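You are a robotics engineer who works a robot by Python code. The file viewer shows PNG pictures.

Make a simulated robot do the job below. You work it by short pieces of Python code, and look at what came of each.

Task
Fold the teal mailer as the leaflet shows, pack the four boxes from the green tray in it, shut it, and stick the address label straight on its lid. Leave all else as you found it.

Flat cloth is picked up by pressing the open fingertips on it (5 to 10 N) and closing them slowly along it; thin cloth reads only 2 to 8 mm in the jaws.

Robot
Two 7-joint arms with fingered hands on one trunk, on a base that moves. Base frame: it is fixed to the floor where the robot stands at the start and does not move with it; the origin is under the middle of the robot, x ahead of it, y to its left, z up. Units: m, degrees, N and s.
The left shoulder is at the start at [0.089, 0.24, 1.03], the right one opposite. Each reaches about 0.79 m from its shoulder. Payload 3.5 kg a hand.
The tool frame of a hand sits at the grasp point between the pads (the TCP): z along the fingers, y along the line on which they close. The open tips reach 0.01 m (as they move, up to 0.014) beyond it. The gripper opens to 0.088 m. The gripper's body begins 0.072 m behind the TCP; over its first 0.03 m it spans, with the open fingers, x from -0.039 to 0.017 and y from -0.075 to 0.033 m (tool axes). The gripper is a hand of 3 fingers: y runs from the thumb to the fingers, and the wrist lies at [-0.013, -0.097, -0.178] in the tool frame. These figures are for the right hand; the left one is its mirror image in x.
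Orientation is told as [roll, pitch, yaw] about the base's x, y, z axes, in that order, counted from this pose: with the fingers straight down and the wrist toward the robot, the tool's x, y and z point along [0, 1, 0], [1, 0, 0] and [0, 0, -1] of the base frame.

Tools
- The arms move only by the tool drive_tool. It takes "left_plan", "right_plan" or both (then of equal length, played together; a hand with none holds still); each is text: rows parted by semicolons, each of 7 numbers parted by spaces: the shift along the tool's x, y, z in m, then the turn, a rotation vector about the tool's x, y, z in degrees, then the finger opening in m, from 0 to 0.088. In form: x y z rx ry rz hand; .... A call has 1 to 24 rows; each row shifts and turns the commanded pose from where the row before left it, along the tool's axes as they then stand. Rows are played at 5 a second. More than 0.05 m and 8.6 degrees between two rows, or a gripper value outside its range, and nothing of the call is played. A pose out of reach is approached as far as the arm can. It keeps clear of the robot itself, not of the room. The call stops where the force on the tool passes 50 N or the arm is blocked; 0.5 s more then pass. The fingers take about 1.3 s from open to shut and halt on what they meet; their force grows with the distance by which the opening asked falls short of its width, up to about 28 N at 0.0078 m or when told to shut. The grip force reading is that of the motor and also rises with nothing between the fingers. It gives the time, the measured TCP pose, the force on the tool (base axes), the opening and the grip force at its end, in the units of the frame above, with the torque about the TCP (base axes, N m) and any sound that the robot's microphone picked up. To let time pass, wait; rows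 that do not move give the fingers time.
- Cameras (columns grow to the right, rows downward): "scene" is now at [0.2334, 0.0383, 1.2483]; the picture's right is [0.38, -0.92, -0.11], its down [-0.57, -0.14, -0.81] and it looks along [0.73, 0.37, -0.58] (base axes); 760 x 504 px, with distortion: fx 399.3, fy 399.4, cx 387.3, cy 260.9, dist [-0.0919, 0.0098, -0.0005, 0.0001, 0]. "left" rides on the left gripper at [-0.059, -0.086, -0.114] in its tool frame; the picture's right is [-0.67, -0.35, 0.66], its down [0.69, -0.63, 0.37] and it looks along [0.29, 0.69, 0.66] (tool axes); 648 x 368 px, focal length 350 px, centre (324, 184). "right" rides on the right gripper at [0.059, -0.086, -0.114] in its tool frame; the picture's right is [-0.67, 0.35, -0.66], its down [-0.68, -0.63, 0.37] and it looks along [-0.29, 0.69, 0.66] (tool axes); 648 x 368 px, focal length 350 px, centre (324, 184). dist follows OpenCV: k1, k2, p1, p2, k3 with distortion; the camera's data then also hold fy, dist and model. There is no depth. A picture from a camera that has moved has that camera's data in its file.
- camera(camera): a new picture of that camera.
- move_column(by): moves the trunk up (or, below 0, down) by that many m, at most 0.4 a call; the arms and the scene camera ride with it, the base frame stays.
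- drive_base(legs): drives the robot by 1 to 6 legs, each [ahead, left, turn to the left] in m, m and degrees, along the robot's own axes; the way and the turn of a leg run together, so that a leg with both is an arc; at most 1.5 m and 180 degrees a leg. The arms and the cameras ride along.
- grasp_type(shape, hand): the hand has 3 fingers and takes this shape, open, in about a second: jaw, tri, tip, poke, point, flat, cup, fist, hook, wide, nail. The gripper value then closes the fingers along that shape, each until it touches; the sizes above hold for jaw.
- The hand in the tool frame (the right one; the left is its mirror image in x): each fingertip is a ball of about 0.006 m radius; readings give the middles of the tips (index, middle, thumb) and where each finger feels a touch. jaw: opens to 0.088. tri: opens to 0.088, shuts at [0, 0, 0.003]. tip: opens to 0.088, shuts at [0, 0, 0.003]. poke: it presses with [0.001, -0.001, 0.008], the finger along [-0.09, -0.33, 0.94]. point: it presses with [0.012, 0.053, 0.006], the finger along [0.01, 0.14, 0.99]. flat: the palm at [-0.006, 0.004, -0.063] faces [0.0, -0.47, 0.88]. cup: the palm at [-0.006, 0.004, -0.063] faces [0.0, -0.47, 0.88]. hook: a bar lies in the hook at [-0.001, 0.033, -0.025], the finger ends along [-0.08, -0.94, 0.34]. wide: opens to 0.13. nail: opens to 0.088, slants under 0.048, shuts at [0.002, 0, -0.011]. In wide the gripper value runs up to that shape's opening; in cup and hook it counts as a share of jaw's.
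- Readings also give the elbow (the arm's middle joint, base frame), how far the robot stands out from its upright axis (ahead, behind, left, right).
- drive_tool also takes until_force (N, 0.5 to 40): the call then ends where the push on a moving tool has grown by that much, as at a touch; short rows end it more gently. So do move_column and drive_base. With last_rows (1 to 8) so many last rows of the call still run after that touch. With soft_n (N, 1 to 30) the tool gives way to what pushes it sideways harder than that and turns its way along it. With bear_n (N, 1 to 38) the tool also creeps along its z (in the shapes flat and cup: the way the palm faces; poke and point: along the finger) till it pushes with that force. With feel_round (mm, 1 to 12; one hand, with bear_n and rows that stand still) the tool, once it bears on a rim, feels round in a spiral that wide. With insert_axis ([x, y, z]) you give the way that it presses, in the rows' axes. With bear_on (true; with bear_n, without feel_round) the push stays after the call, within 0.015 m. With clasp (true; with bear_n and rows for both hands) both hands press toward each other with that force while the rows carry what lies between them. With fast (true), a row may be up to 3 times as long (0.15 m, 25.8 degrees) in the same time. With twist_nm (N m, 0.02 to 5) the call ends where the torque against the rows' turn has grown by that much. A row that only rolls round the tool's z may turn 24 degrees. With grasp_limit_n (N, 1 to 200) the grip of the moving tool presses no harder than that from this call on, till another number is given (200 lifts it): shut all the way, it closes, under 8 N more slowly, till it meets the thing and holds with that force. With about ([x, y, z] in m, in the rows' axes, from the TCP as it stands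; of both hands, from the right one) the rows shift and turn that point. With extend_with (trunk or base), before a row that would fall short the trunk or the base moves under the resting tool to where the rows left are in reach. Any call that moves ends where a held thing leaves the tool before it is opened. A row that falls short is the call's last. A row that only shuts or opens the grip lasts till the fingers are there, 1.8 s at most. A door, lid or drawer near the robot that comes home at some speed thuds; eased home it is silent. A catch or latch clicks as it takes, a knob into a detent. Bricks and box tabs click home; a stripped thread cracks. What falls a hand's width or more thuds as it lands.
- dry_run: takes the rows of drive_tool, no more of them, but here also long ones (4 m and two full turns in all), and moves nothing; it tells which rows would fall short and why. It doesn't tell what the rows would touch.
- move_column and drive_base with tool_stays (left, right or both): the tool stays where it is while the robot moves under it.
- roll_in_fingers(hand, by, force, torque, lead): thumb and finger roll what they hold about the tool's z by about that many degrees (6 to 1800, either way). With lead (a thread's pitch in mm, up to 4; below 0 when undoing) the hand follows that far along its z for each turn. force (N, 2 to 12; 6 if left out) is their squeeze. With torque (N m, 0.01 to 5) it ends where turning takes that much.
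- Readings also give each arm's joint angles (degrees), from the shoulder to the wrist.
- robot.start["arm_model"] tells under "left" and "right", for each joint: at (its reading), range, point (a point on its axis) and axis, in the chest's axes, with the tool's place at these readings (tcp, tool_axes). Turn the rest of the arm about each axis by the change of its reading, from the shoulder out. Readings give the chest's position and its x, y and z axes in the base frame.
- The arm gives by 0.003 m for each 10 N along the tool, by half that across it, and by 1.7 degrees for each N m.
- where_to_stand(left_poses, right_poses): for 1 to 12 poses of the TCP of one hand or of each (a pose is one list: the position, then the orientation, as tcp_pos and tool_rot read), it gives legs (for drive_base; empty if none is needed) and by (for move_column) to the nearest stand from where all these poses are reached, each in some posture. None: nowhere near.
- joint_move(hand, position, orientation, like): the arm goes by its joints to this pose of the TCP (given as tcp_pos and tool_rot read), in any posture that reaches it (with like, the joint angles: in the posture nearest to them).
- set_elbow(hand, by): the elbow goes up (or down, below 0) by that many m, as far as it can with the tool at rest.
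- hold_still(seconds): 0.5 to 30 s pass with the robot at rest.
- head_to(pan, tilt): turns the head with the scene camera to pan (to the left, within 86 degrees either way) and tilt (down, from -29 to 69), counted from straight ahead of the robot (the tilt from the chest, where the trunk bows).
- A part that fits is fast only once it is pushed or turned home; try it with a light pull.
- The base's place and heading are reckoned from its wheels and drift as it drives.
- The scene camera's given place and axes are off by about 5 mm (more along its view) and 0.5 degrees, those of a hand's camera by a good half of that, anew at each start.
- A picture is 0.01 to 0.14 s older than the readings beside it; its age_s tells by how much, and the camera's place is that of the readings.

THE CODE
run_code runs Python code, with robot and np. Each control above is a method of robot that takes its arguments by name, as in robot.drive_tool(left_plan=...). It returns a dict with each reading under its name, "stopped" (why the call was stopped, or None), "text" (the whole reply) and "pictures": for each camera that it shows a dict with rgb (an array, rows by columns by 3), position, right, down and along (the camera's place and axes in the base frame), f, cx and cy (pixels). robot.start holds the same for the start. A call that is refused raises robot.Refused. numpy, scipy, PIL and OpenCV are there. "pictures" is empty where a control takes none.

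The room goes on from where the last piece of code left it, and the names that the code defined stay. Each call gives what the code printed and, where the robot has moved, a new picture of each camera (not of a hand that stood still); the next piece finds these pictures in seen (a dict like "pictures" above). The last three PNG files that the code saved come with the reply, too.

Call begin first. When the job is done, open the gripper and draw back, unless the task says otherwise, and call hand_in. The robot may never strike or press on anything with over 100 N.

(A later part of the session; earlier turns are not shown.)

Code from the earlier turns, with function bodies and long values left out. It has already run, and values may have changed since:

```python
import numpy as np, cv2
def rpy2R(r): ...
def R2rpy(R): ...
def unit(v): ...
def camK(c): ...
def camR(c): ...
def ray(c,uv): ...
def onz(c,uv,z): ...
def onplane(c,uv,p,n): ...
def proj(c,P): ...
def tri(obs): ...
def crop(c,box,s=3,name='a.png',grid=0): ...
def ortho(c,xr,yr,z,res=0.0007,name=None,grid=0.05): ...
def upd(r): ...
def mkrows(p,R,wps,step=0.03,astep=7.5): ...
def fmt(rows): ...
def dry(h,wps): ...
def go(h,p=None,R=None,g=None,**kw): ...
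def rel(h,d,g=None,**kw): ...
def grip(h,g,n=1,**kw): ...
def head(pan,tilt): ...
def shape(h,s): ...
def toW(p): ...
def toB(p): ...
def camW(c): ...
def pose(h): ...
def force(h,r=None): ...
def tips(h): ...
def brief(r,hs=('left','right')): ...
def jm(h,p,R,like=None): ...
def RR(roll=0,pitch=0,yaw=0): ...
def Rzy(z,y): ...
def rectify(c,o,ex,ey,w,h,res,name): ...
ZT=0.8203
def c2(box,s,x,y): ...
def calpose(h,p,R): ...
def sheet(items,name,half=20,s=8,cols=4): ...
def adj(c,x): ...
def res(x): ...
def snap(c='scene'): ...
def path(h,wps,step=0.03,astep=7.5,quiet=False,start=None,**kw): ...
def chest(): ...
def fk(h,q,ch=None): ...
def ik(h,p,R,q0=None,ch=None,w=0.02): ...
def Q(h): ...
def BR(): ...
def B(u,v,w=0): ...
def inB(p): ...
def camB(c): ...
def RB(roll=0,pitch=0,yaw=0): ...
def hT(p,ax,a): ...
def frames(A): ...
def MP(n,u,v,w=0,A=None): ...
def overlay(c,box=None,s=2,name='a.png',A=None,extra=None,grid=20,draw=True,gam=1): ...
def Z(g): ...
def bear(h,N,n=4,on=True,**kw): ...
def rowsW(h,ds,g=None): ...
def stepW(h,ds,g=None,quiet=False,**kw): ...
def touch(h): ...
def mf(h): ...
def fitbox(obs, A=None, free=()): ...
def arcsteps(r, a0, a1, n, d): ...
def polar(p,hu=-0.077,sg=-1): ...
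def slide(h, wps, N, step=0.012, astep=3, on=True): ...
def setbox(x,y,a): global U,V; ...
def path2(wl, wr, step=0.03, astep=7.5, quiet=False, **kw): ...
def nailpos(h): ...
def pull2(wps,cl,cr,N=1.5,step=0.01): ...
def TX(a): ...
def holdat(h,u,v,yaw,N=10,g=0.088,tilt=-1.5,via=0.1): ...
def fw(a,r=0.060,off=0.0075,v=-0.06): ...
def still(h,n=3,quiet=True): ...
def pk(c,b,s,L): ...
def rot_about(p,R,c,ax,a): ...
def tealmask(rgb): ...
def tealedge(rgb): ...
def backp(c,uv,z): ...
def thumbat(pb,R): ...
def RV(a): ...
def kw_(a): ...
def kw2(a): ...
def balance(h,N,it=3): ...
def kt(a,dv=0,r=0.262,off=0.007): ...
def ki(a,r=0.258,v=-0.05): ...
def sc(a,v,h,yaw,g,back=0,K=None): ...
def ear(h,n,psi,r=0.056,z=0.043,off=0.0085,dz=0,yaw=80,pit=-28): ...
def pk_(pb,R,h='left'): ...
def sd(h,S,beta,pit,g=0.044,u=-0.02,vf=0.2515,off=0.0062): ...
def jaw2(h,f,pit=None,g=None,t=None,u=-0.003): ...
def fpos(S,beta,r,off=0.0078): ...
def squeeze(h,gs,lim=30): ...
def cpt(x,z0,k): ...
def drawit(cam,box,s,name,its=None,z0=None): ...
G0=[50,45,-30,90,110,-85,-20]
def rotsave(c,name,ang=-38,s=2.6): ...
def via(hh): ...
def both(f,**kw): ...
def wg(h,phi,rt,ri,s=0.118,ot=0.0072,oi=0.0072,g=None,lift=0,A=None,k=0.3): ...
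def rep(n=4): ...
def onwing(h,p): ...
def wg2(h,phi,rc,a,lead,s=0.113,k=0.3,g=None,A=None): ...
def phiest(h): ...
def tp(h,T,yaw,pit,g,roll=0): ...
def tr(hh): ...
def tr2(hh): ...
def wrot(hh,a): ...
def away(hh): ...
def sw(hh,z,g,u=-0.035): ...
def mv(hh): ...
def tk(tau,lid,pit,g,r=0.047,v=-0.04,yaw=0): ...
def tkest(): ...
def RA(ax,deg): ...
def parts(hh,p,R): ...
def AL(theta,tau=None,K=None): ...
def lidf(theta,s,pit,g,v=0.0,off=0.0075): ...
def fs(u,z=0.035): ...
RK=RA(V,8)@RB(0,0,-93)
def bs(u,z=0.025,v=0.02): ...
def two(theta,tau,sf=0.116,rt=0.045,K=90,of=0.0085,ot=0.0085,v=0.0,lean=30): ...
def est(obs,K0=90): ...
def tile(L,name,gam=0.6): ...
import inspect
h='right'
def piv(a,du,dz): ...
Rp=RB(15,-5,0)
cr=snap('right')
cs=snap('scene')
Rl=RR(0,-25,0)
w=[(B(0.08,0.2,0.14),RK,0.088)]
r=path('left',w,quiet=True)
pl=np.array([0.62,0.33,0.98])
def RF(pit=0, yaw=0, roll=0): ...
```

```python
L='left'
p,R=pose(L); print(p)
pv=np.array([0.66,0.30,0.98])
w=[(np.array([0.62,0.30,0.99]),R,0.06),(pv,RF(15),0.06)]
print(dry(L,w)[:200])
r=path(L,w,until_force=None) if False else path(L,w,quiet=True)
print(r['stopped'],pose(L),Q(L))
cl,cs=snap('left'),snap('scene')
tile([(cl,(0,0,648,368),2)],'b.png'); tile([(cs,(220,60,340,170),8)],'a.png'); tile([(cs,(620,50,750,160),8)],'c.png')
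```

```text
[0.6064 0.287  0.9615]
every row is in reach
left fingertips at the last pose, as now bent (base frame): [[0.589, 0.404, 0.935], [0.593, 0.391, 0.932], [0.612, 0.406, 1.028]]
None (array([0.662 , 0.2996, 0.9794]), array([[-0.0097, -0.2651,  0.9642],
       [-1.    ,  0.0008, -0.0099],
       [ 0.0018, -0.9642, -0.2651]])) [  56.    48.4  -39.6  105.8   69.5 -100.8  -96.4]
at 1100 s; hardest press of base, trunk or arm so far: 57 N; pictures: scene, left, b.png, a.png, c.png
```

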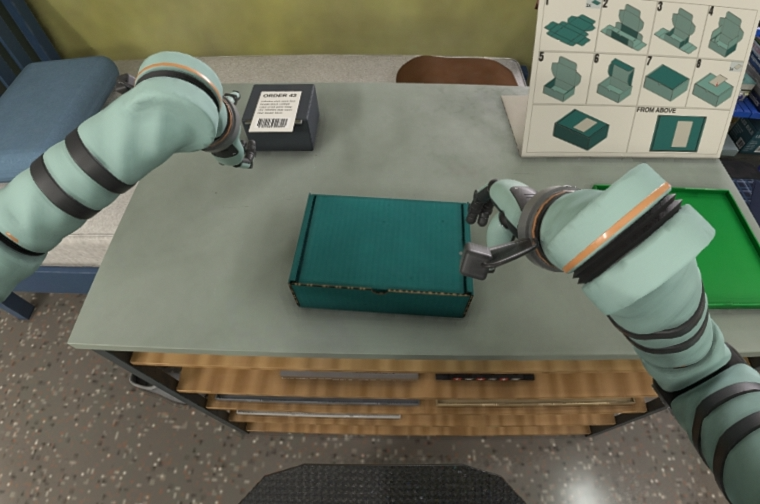

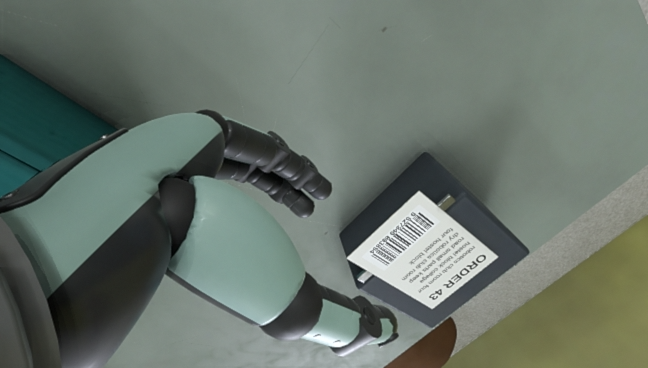

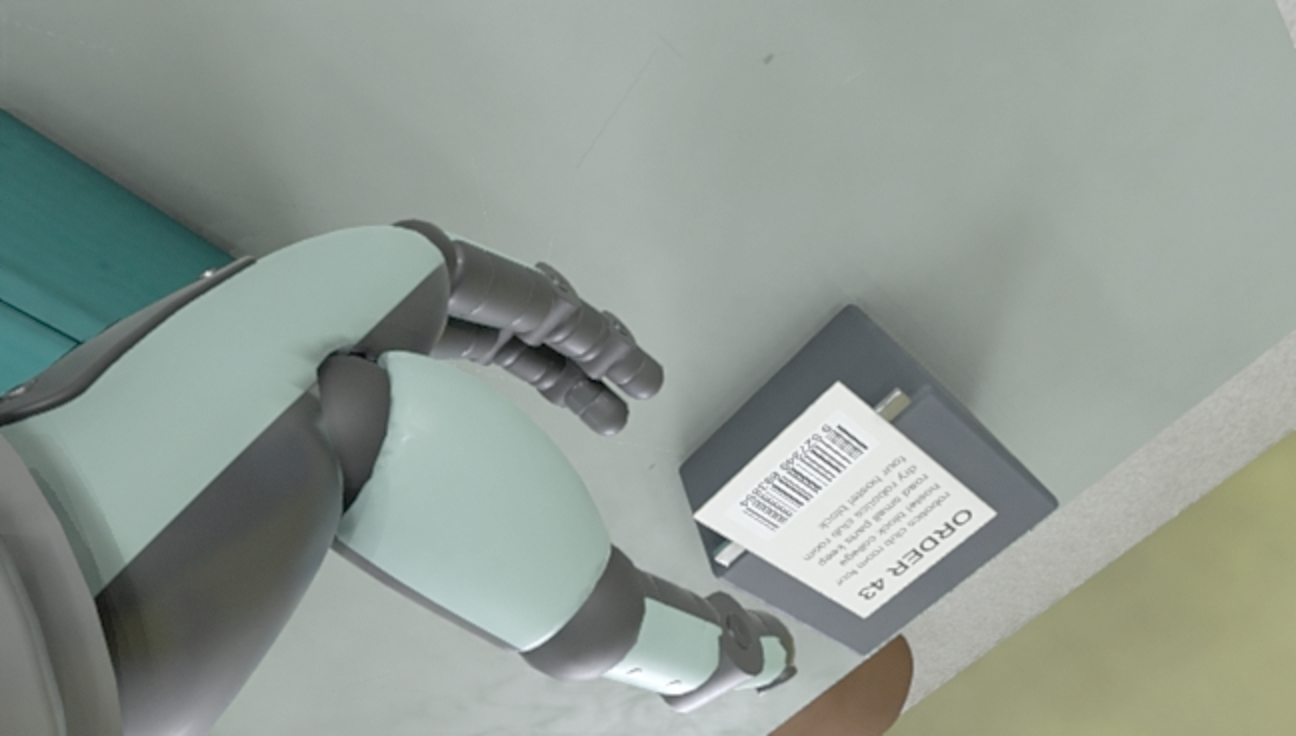

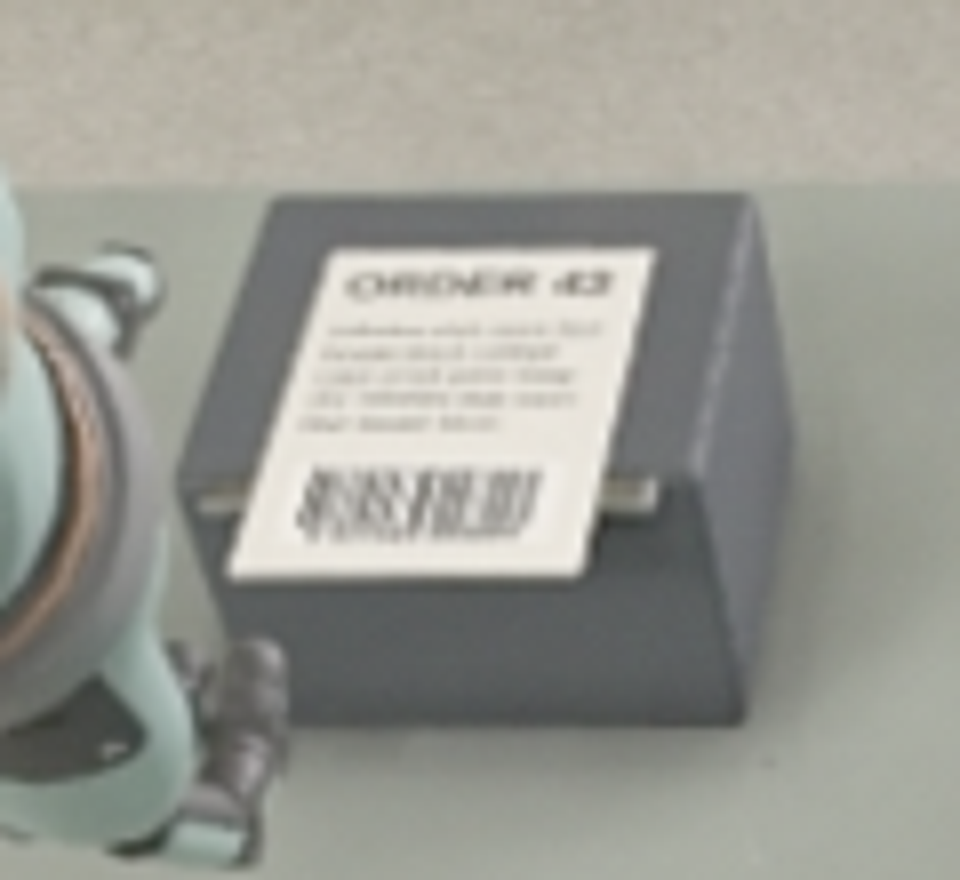

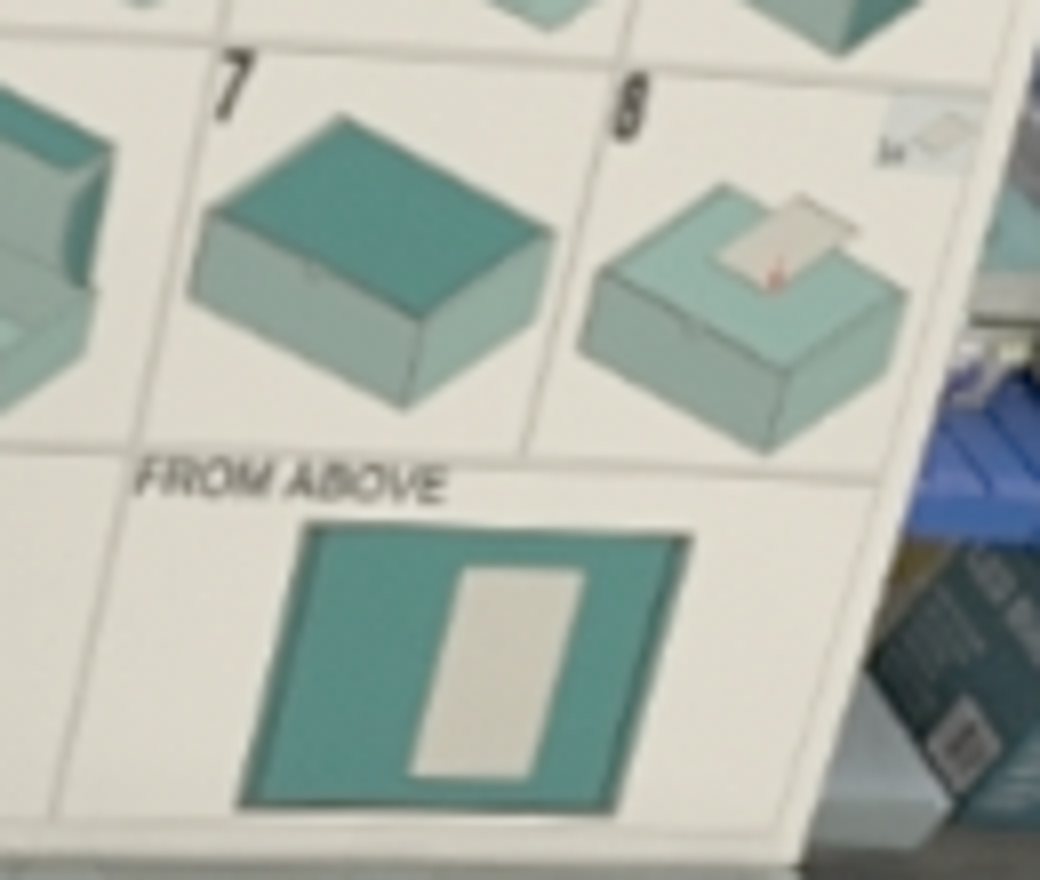

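```python
pts={'nl':((837,381),(229,577)),'nr':((695,518),(582,577)),'fr':((865,617),(655,250)),'fl':((996,514),(331,250)),
 'Bnl':((925,386),(178,478)),'Bnr':((716,575),(697,476)),'Bfr':((863,654),(750,195)),'Bfl':((1057,503),(275,198)),'Bbnr':((680,469),(745,722)),'barR':((724,563),(657,485)),'barL':((905,395),(200,490))}
LP={}
for k,(a,b) in pts.items():
    o=tri([(cl,c2((0,0),2,*a)),(cs,c2((220,60),8,*b))]); LP[k]=o; print(k,o)
print('bottom on table', onz(cl,c2((0,0),2,680,469),ZT), onz(cs,c2((220,60),8,745,722),ZT), onz(cl,c2((0,0),2,849,304),ZT))
cl0,cs0=cl,cs
```

```text
nl (array([0.745 , 0.3289, 0.8924]), [0.0, 0.0])
nr (array([0.7455, 0.2517, 0.8918]), [0.0007, 0.0007])
fr (array([0.8601, 0.251 , 0.8931]), [0.0004, 0.0004])
fl (array([0.8586, 0.3278, 0.8952]), [0.0005, 0.0005])
Bnl (array([0.7778, 0.3479, 0.8921]), [0.0011, 0.0011])
Bnr (array([0.779 , 0.2314, 0.8905]), [0.0005, 0.0005])
Bfr (array([0.8844, 0.2315, 0.8914]), [0.0005, 0.0005])
Bfl (array([0.8867, 0.3482, 0.8907]), [0.0008, 0.0008])
Bbnr (array([0.779 , 0.2315, 0.8189]), [0.0007, 0.0007])
barR (array([0.775 , 0.2395, 0.8917]), [0.0001, 0.0001])
barL (array([0.7718, 0.3409, 0.894 ]), [0.0006, 0.0006])
bottom on table [0.7772 0.2326 0.8203] [0.7784 0.231  0.8203] [0.7778 0.3491 0.8203]
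at 1100 s; hardest press of base, trunk or arm so far: 57 N; pictures: none, as the robot has not moved
```

```python
RG=RF(3)
w=[(np.array([0.69,0.29,0.93]),RG,0.03),(np.array([0.715,0.29,0.892]),RG,0.026)]
print(dry(L,w+[(np.array([0.756,0.29,0.892]),RG,0.026)])[:60])
r=path(L,w,step=0.015,quiet=True); still(L,2)
print(r['stopped'],pose(L),tips(L),Q(L))
cl,cs=snap('left'),snap('scene')
tile([(cl,(324,100,648,368),4)],'b.png'); tile([(cs,(190,60,340,190),7)],'a.png')
for k in ['nl','nr','fr','fl']: print(k,((proj(cl,LP[k][0])[0]-np.array([324,100]))*4).round(0))
```

```text
every row is in reach
left fingertips at the last pose, as n
None (array([0.7159, 0.2896, 0.8929]), array([[-0.0102, -0.0529,  0.9985],
       [-0.9999,  0.003 , -0.01  ],
       [-0.0024, -0.9986, -0.053 ]])) [[0.7195 0.2944 0.8741]
 [0.7179 0.2806 0.8739]
 [0.7198 0.2888 0.9121]] [  50.3   39.3  -46.1   89.    35.9  -71.4 -104.1]
nl [429. 425.]
nr [-17. 830.]
fr [417. 941.]
fl [770. 681.]
at 1102 s; hardest press of base, trunk or arm so far: 57 N; pictures: scene, left, b.png, a.png
```

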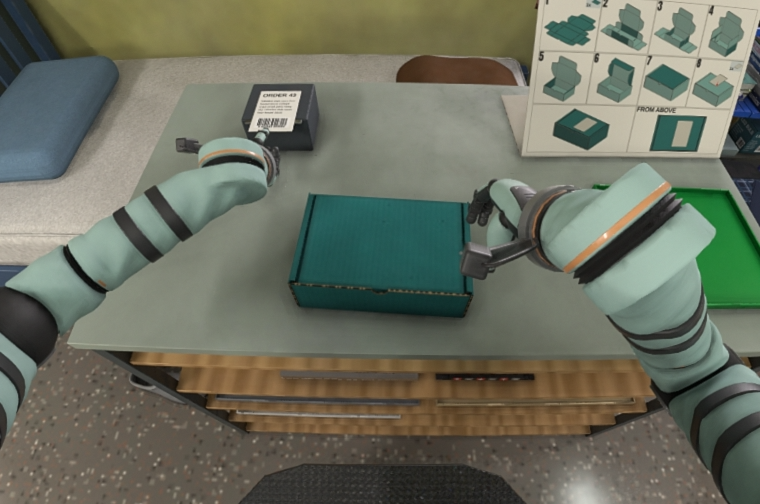

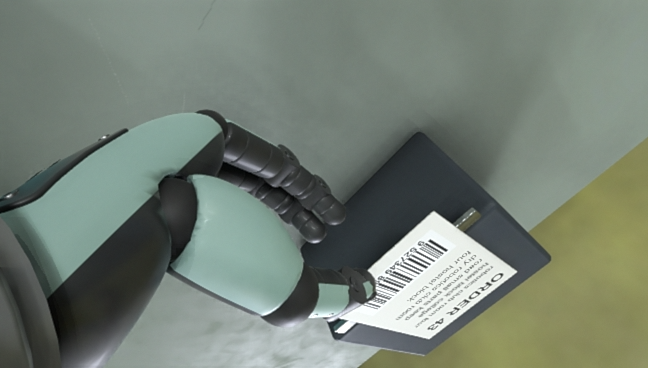

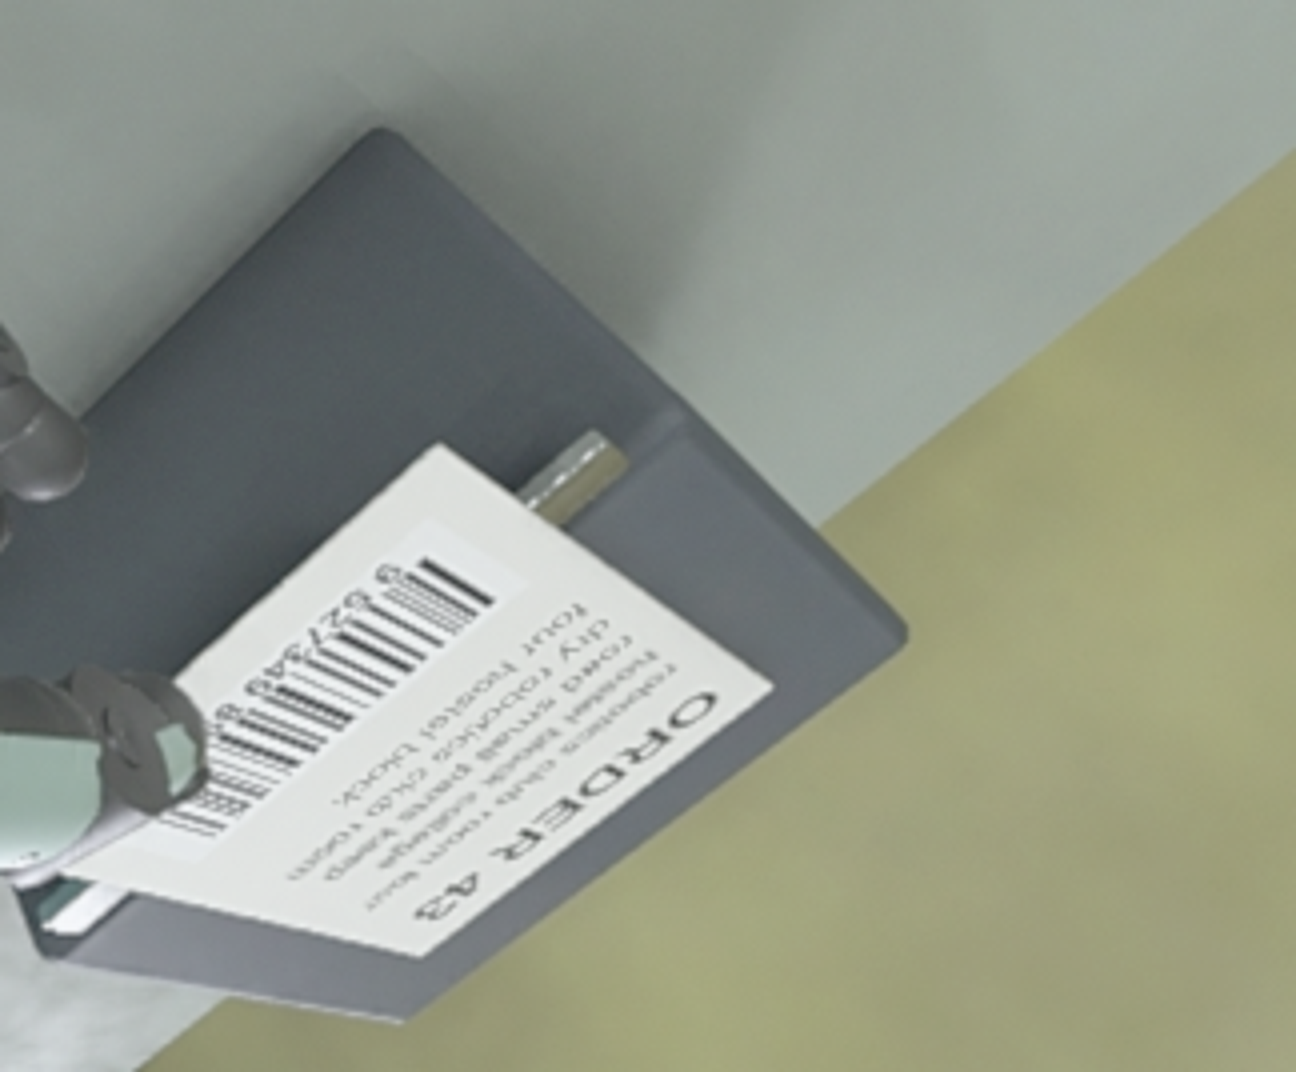

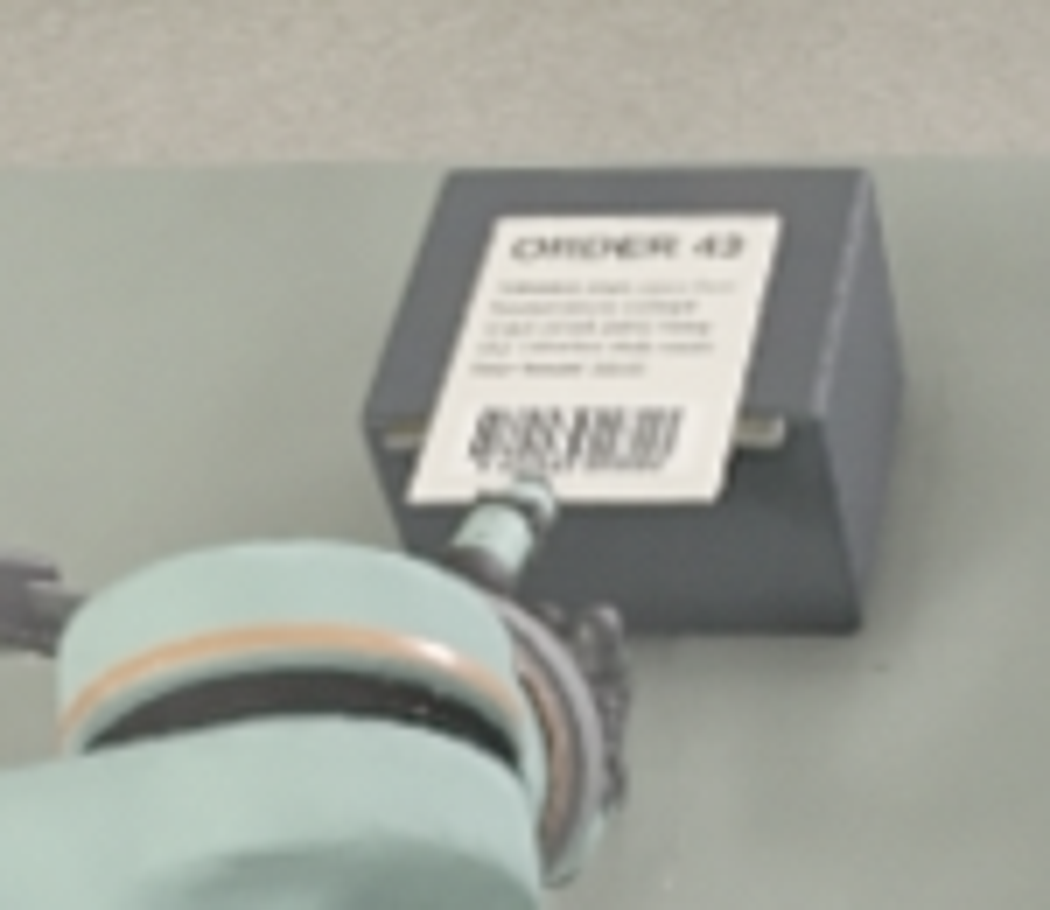

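```python
cl1=cl
for k,b in {'nl':(438,443),'fr':(420,957),'fl':(774,686)}.items():
    print(k,tri([(cl0,c2((0,0),2,*pts[k][0])),(cl1,c2((324,100),4,*b))]), tri([(cs0,c2((220,60),8,*pts[k][1])),(cl1,c2((324,100),4,*b))]), onz(cl1,c2((324,100),4,*b),0.8915))
r=path(L,[(np.array([0.7545,0.2905,0.8915]),RG,0.026)],step=0.005,until_force=3,quiet=True); still(L,2)
print(r['stopped'],pose(L)[0],tips(L),mf(L))
cl,cs=snap('left'),snap('scene'); cl2=cl
tile([(cl,(280,100,604,368),4)],'b.png'); tile([(cs,(190,60,340,190),7)],'a.png')
```

```text
nl (array([0.7409, 0.3294, 0.8972]), [0.0003, 0.0003]) (array([0.7438, 0.3284, 0.8944]), [0.0008, 0.0008]) [0.7495 0.3277 0.8915]
fr (array([0.8526, 0.2533, 0.8978]), [0.0005, 0.0005]) (array([0.8577, 0.2505, 0.8955]), [0.0003, 0.0003]) [0.8698 0.2459 0.8915]
fl (array([0.8553, 0.328 , 0.8969]), [0.0001, 0.0001]) (array([0.8589, 0.3277, 0.8957]), [0.0001, 0.0001]) [0.8704 0.3267 0.8915]
None [0.7529 0.2901 0.8908] [[0.7564 0.2948 0.872 ]
 [0.7551 0.2809 0.8719]
 [0.7568 0.2895 0.91  ]] [-0.12 -0.17 -0.17]
at 1105 s; hardest press of base, trunk or arm so far: 57 N; pictures: scene, left, b.png, a.png
```

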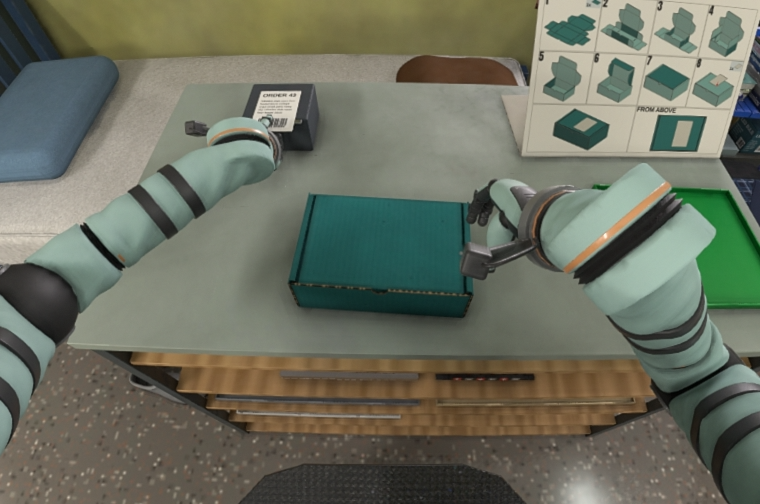

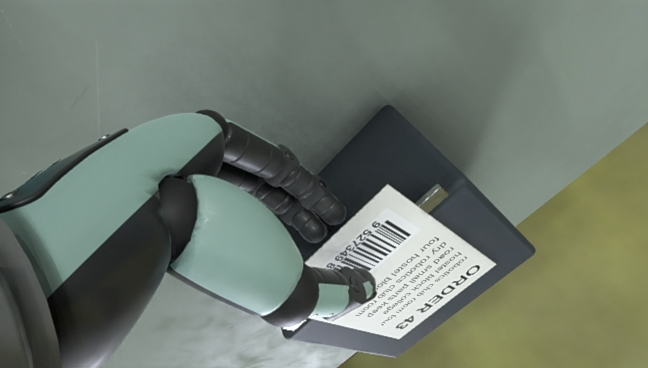

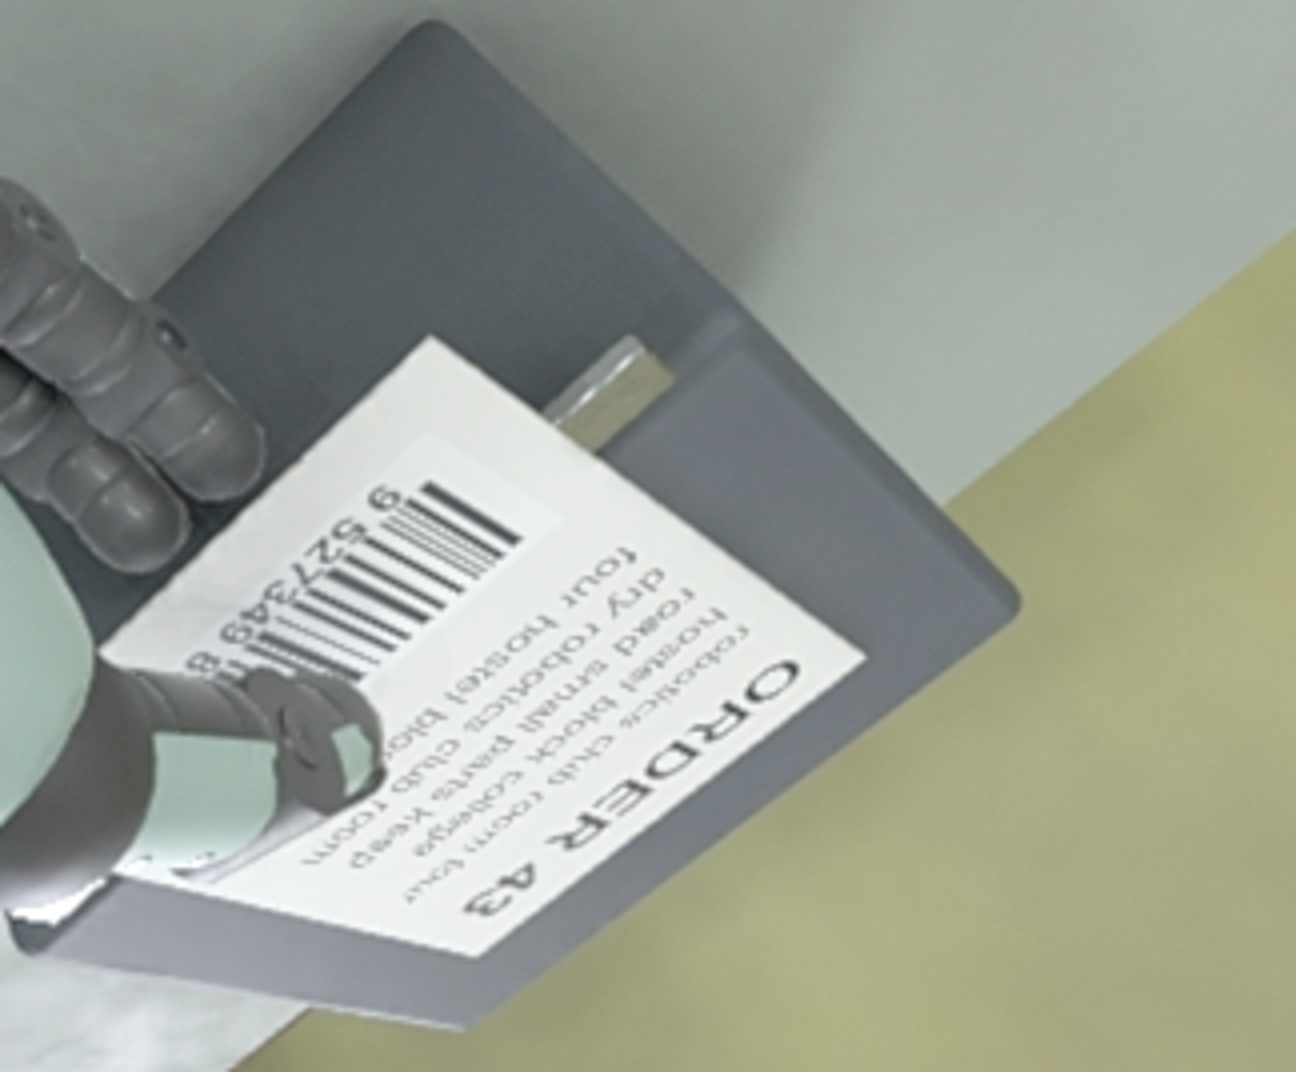

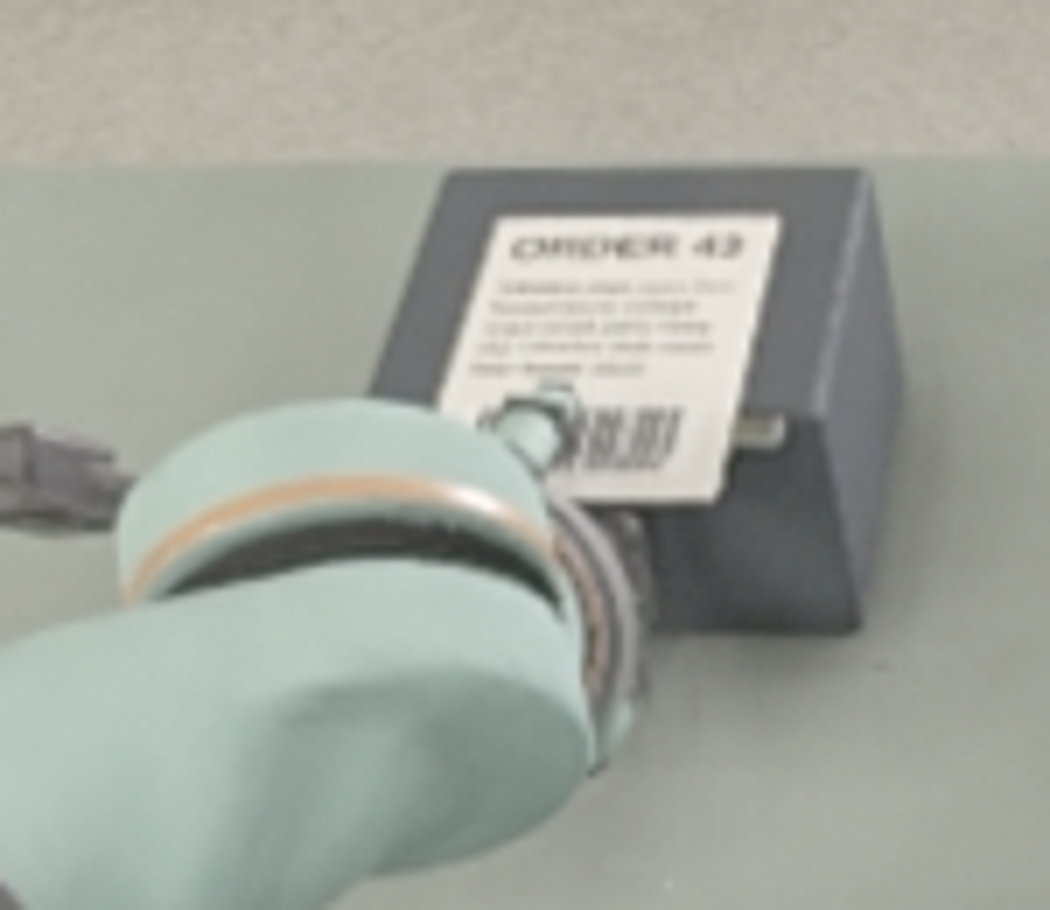

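```python
b1={'nl':(438,443),'fr':(420,957),'fl':(774,686)}; b2={'nl':(431,334),'fr':(475,957),'fl':(868,656)}
for k in b1:
    o0=(cl0,c2((0,0),2,*pts[k][0])); o1=(cl1,c2((324,100),4,*b1[k])); o2=(cl2,c2((280,100),4,*b2[k])); os_=(cs0,c2((220,60),8,*pts[k][1]))
    print(k,tri([o0,o2])[0],tri([o1,o2])[0],tri([os_,o2])[0],tri([o0,o1,o2,os_]))
r=path(L,[(np.array([0.755,0.2905,0.8945]),RG,0.026)],step=0.003,quiet=True)
r=grip(L,0.007,grasp_limit_n=10); still(L,2)
print(pose(L)[0],tips(L),mf(L),touch(L))
cl=snap('left'); tile([(cl,(280,100,604,368),4)],'b.png')
```

```text
nl [0.7437 0.3289 0.8938] [0.7369 0.3298 0.8999] [0.744  0.3285 0.8933] (array([0.7438, 0.3286, 0.8941]), [0.0006, 0.001, 0.0003, 0.0006])
fr [0.8551 0.252  0.8957] [0.841  0.2575 0.9014] [0.8576 0.2503 0.8947] (array([0.8577, 0.2508, 0.8949]), [0.0012, 0.0009, 0.0009, 0.0004])
fl [0.859  0.3276 0.8943] [0.8353 0.3298 0.904 ] [0.8595 0.3278 0.8946] (array([0.8585, 0.3277, 0.8952]), [0.0005, 0.0005, 0.0007, 0.0006])
t=1107.0 stop=None
 L p=[0.7559 0.2913 0.8954] rot=[-17.6  87.5 162.6] F=[ 0.5 -0.8  0.4] T=[ 0.01 -0.01 -0.03] gap=0.0072 gf=0.1
  left_mean force: [0.07, 0.29, 0.05]
  right_mean force: [0.08, -0.07, 0.19]
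  left joints allow a turn about the tool's z of: [200.0, -60.0]
  hardest press of base, trunk or arm so far: 57 N
  stops so far: 1
[0.7559 0.2913 0.8954] [[0.7584 0.297  0.8852]
 [0.759  0.2817 0.886 ]
 [0.7591 0.2919 0.9066]] [-0.04  0.16 -0.16] None
at 1108 s; hardest press of base, trunk or arm so far: 57 N; pictures: scene, left, b.png
```

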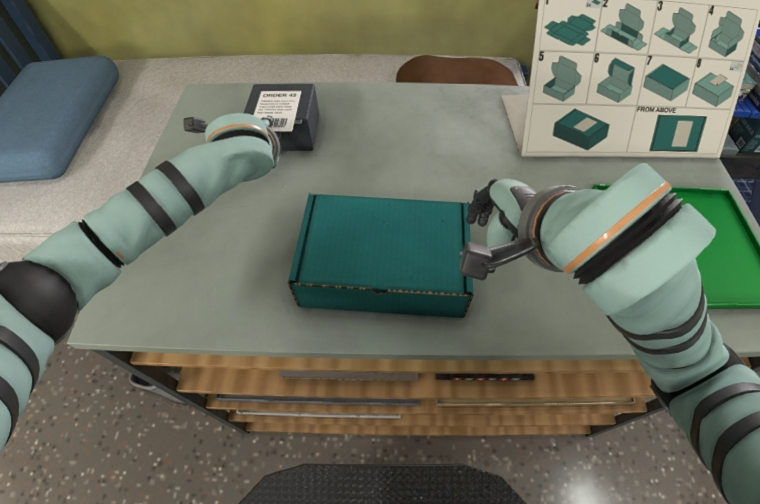

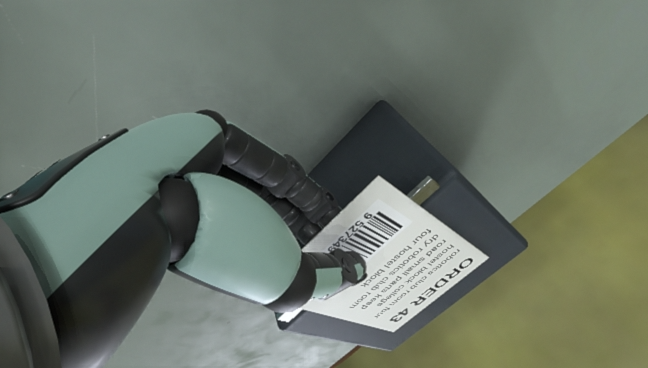

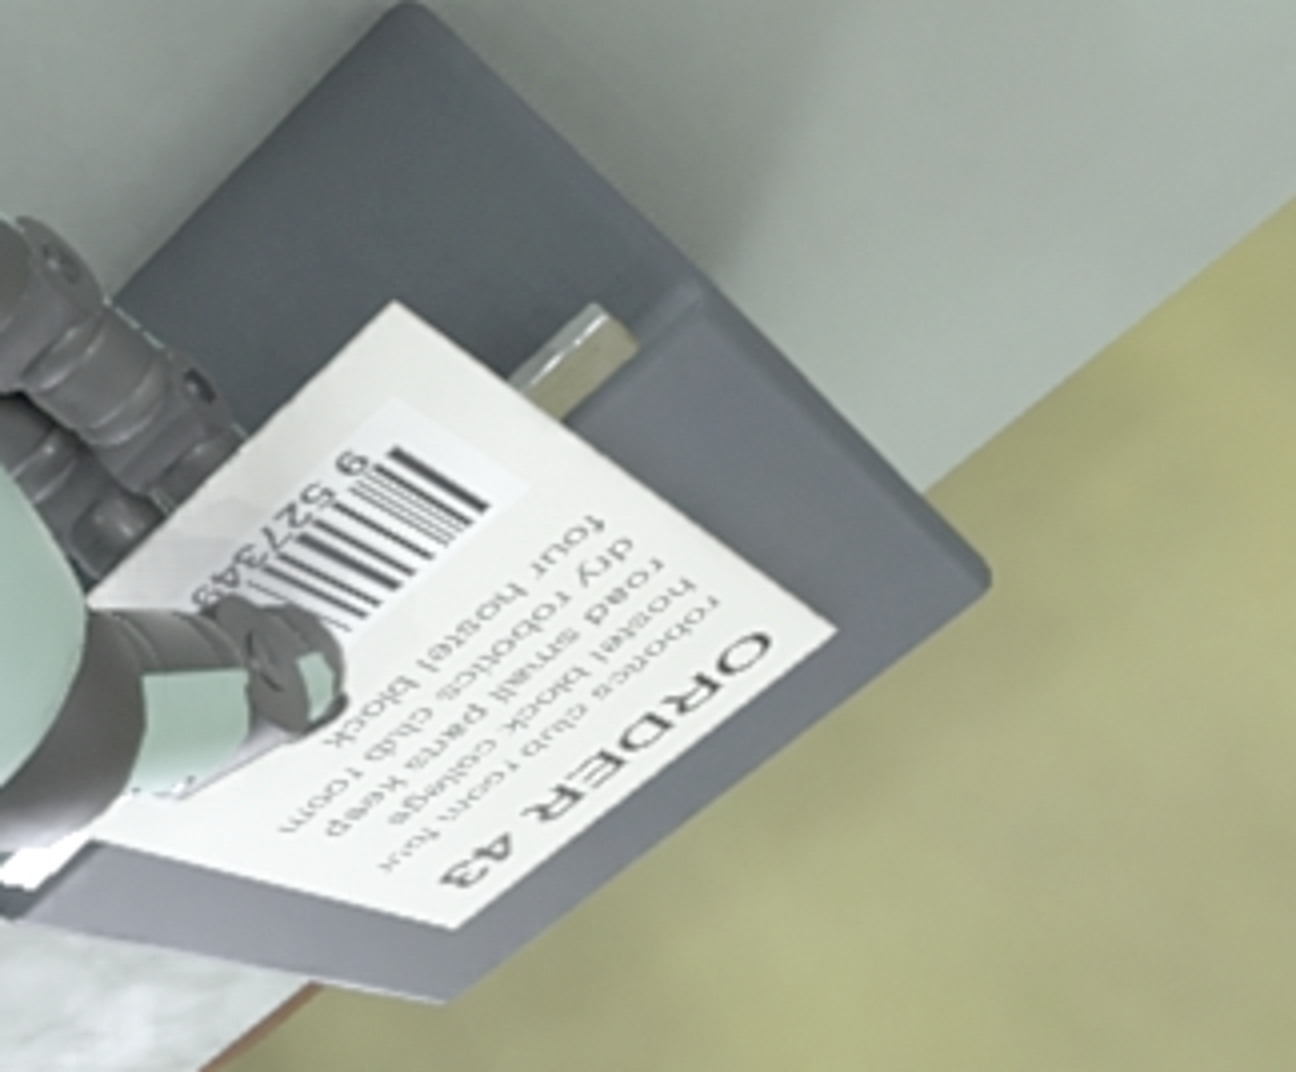

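```python
r=stepW(L,[np.array([0,0,-0.0013])],quiet=True); still(L,2); print(pose(L)[0])
r=grip(L,0.0,grasp_limit_n=10); still(L,4)
print(pose(L)[0],tips(L),mf(L),touch(L))
cl=snap('left'); tile([(cl,(280,100,604,368),4)],'b.png')
```

```text
[0.7555 0.2905 0.8946]
t=1109.3 stop=None
 L p=[0.756  0.2905 0.8946] rot=[-17.6  87.5 162.6] F=[ 0.9 -0.9 -0.8] T=[ 0.02  0.02 -0.01] gap=0.0 gf=9.7
  left_mean force: [0.17, -0.1, 0.13]
  left_touch: [[-0.0054, -0.0006, 0.0029], [0.0096, 0.0008, 0.0049], [-0.0002, -0.0021, 0.0017]]
  right_mean force: [0.08, 0.18, 0.14]
  left joints allow a turn about the tool's z of: [200.0, -60.0]
  hardest press of base, trunk or arm so far: 57 N
  stops so far: 1
[0.7557 0.2903 0.8948] [[0.7588 0.2981 0.8925]
 [0.7586 0.2811 0.8924]
 [0.7575 0.2912 0.9011]] [ 0.82 -0.1   0.06] [array([0.231 , 0.2182, 0.0743]), array([0.231 , 0.2013, 0.0751]), array([0.2307, 0.2116, 0.0767])]
at 1110 s; hardest press of base, trunk or arm so far: 57 N; pictures: scene, left, b.png
```

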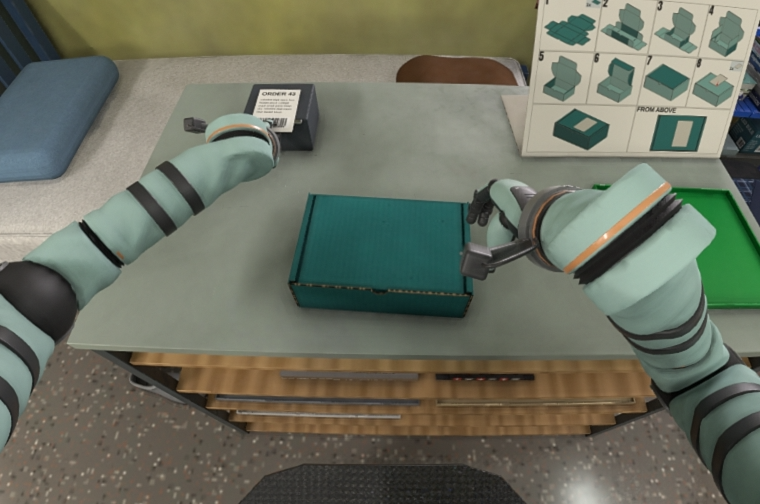

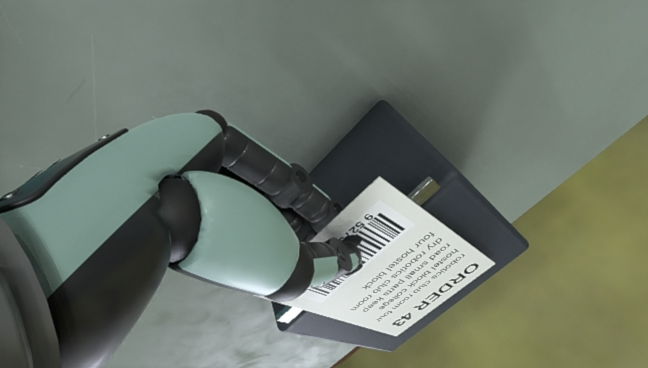

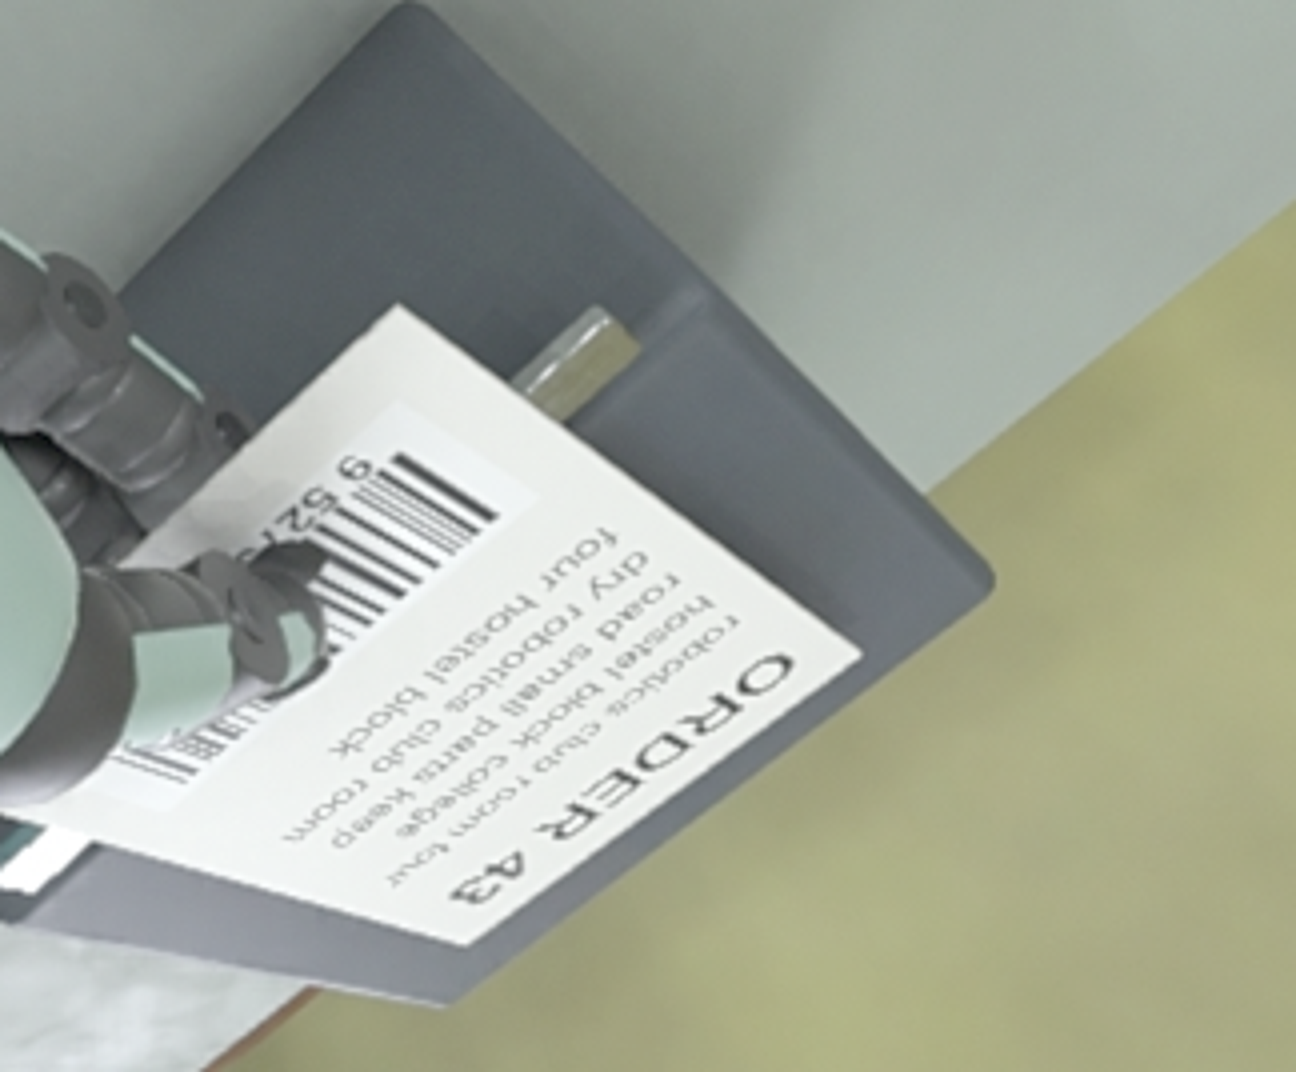

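```python
r=stepW(L,[np.array([-0.0005,0,0.002])]*5,quiet=True,until_force=6); still(L,2); print(r['stopped'],pose(L)[0],mf(L),tips(L))
cl,cs=snap('left'),snap('scene'); tile([(cl,(280,100,604,368),4)],'b.png'); tile([(cs,(190,60,340,190),7)],'a.png')
```

```text
None [0.7525 0.2899 0.9038] [-0.23  0.13  0.05] [[0.7556 0.2977 0.9015]
 [0.7554 0.2807 0.9014]
 [0.7543 0.2907 0.9101]]
at 1112 s; hardest press of base, trunk or arm so far: 57 N; pictures: scene, left, b.png, a.png
```

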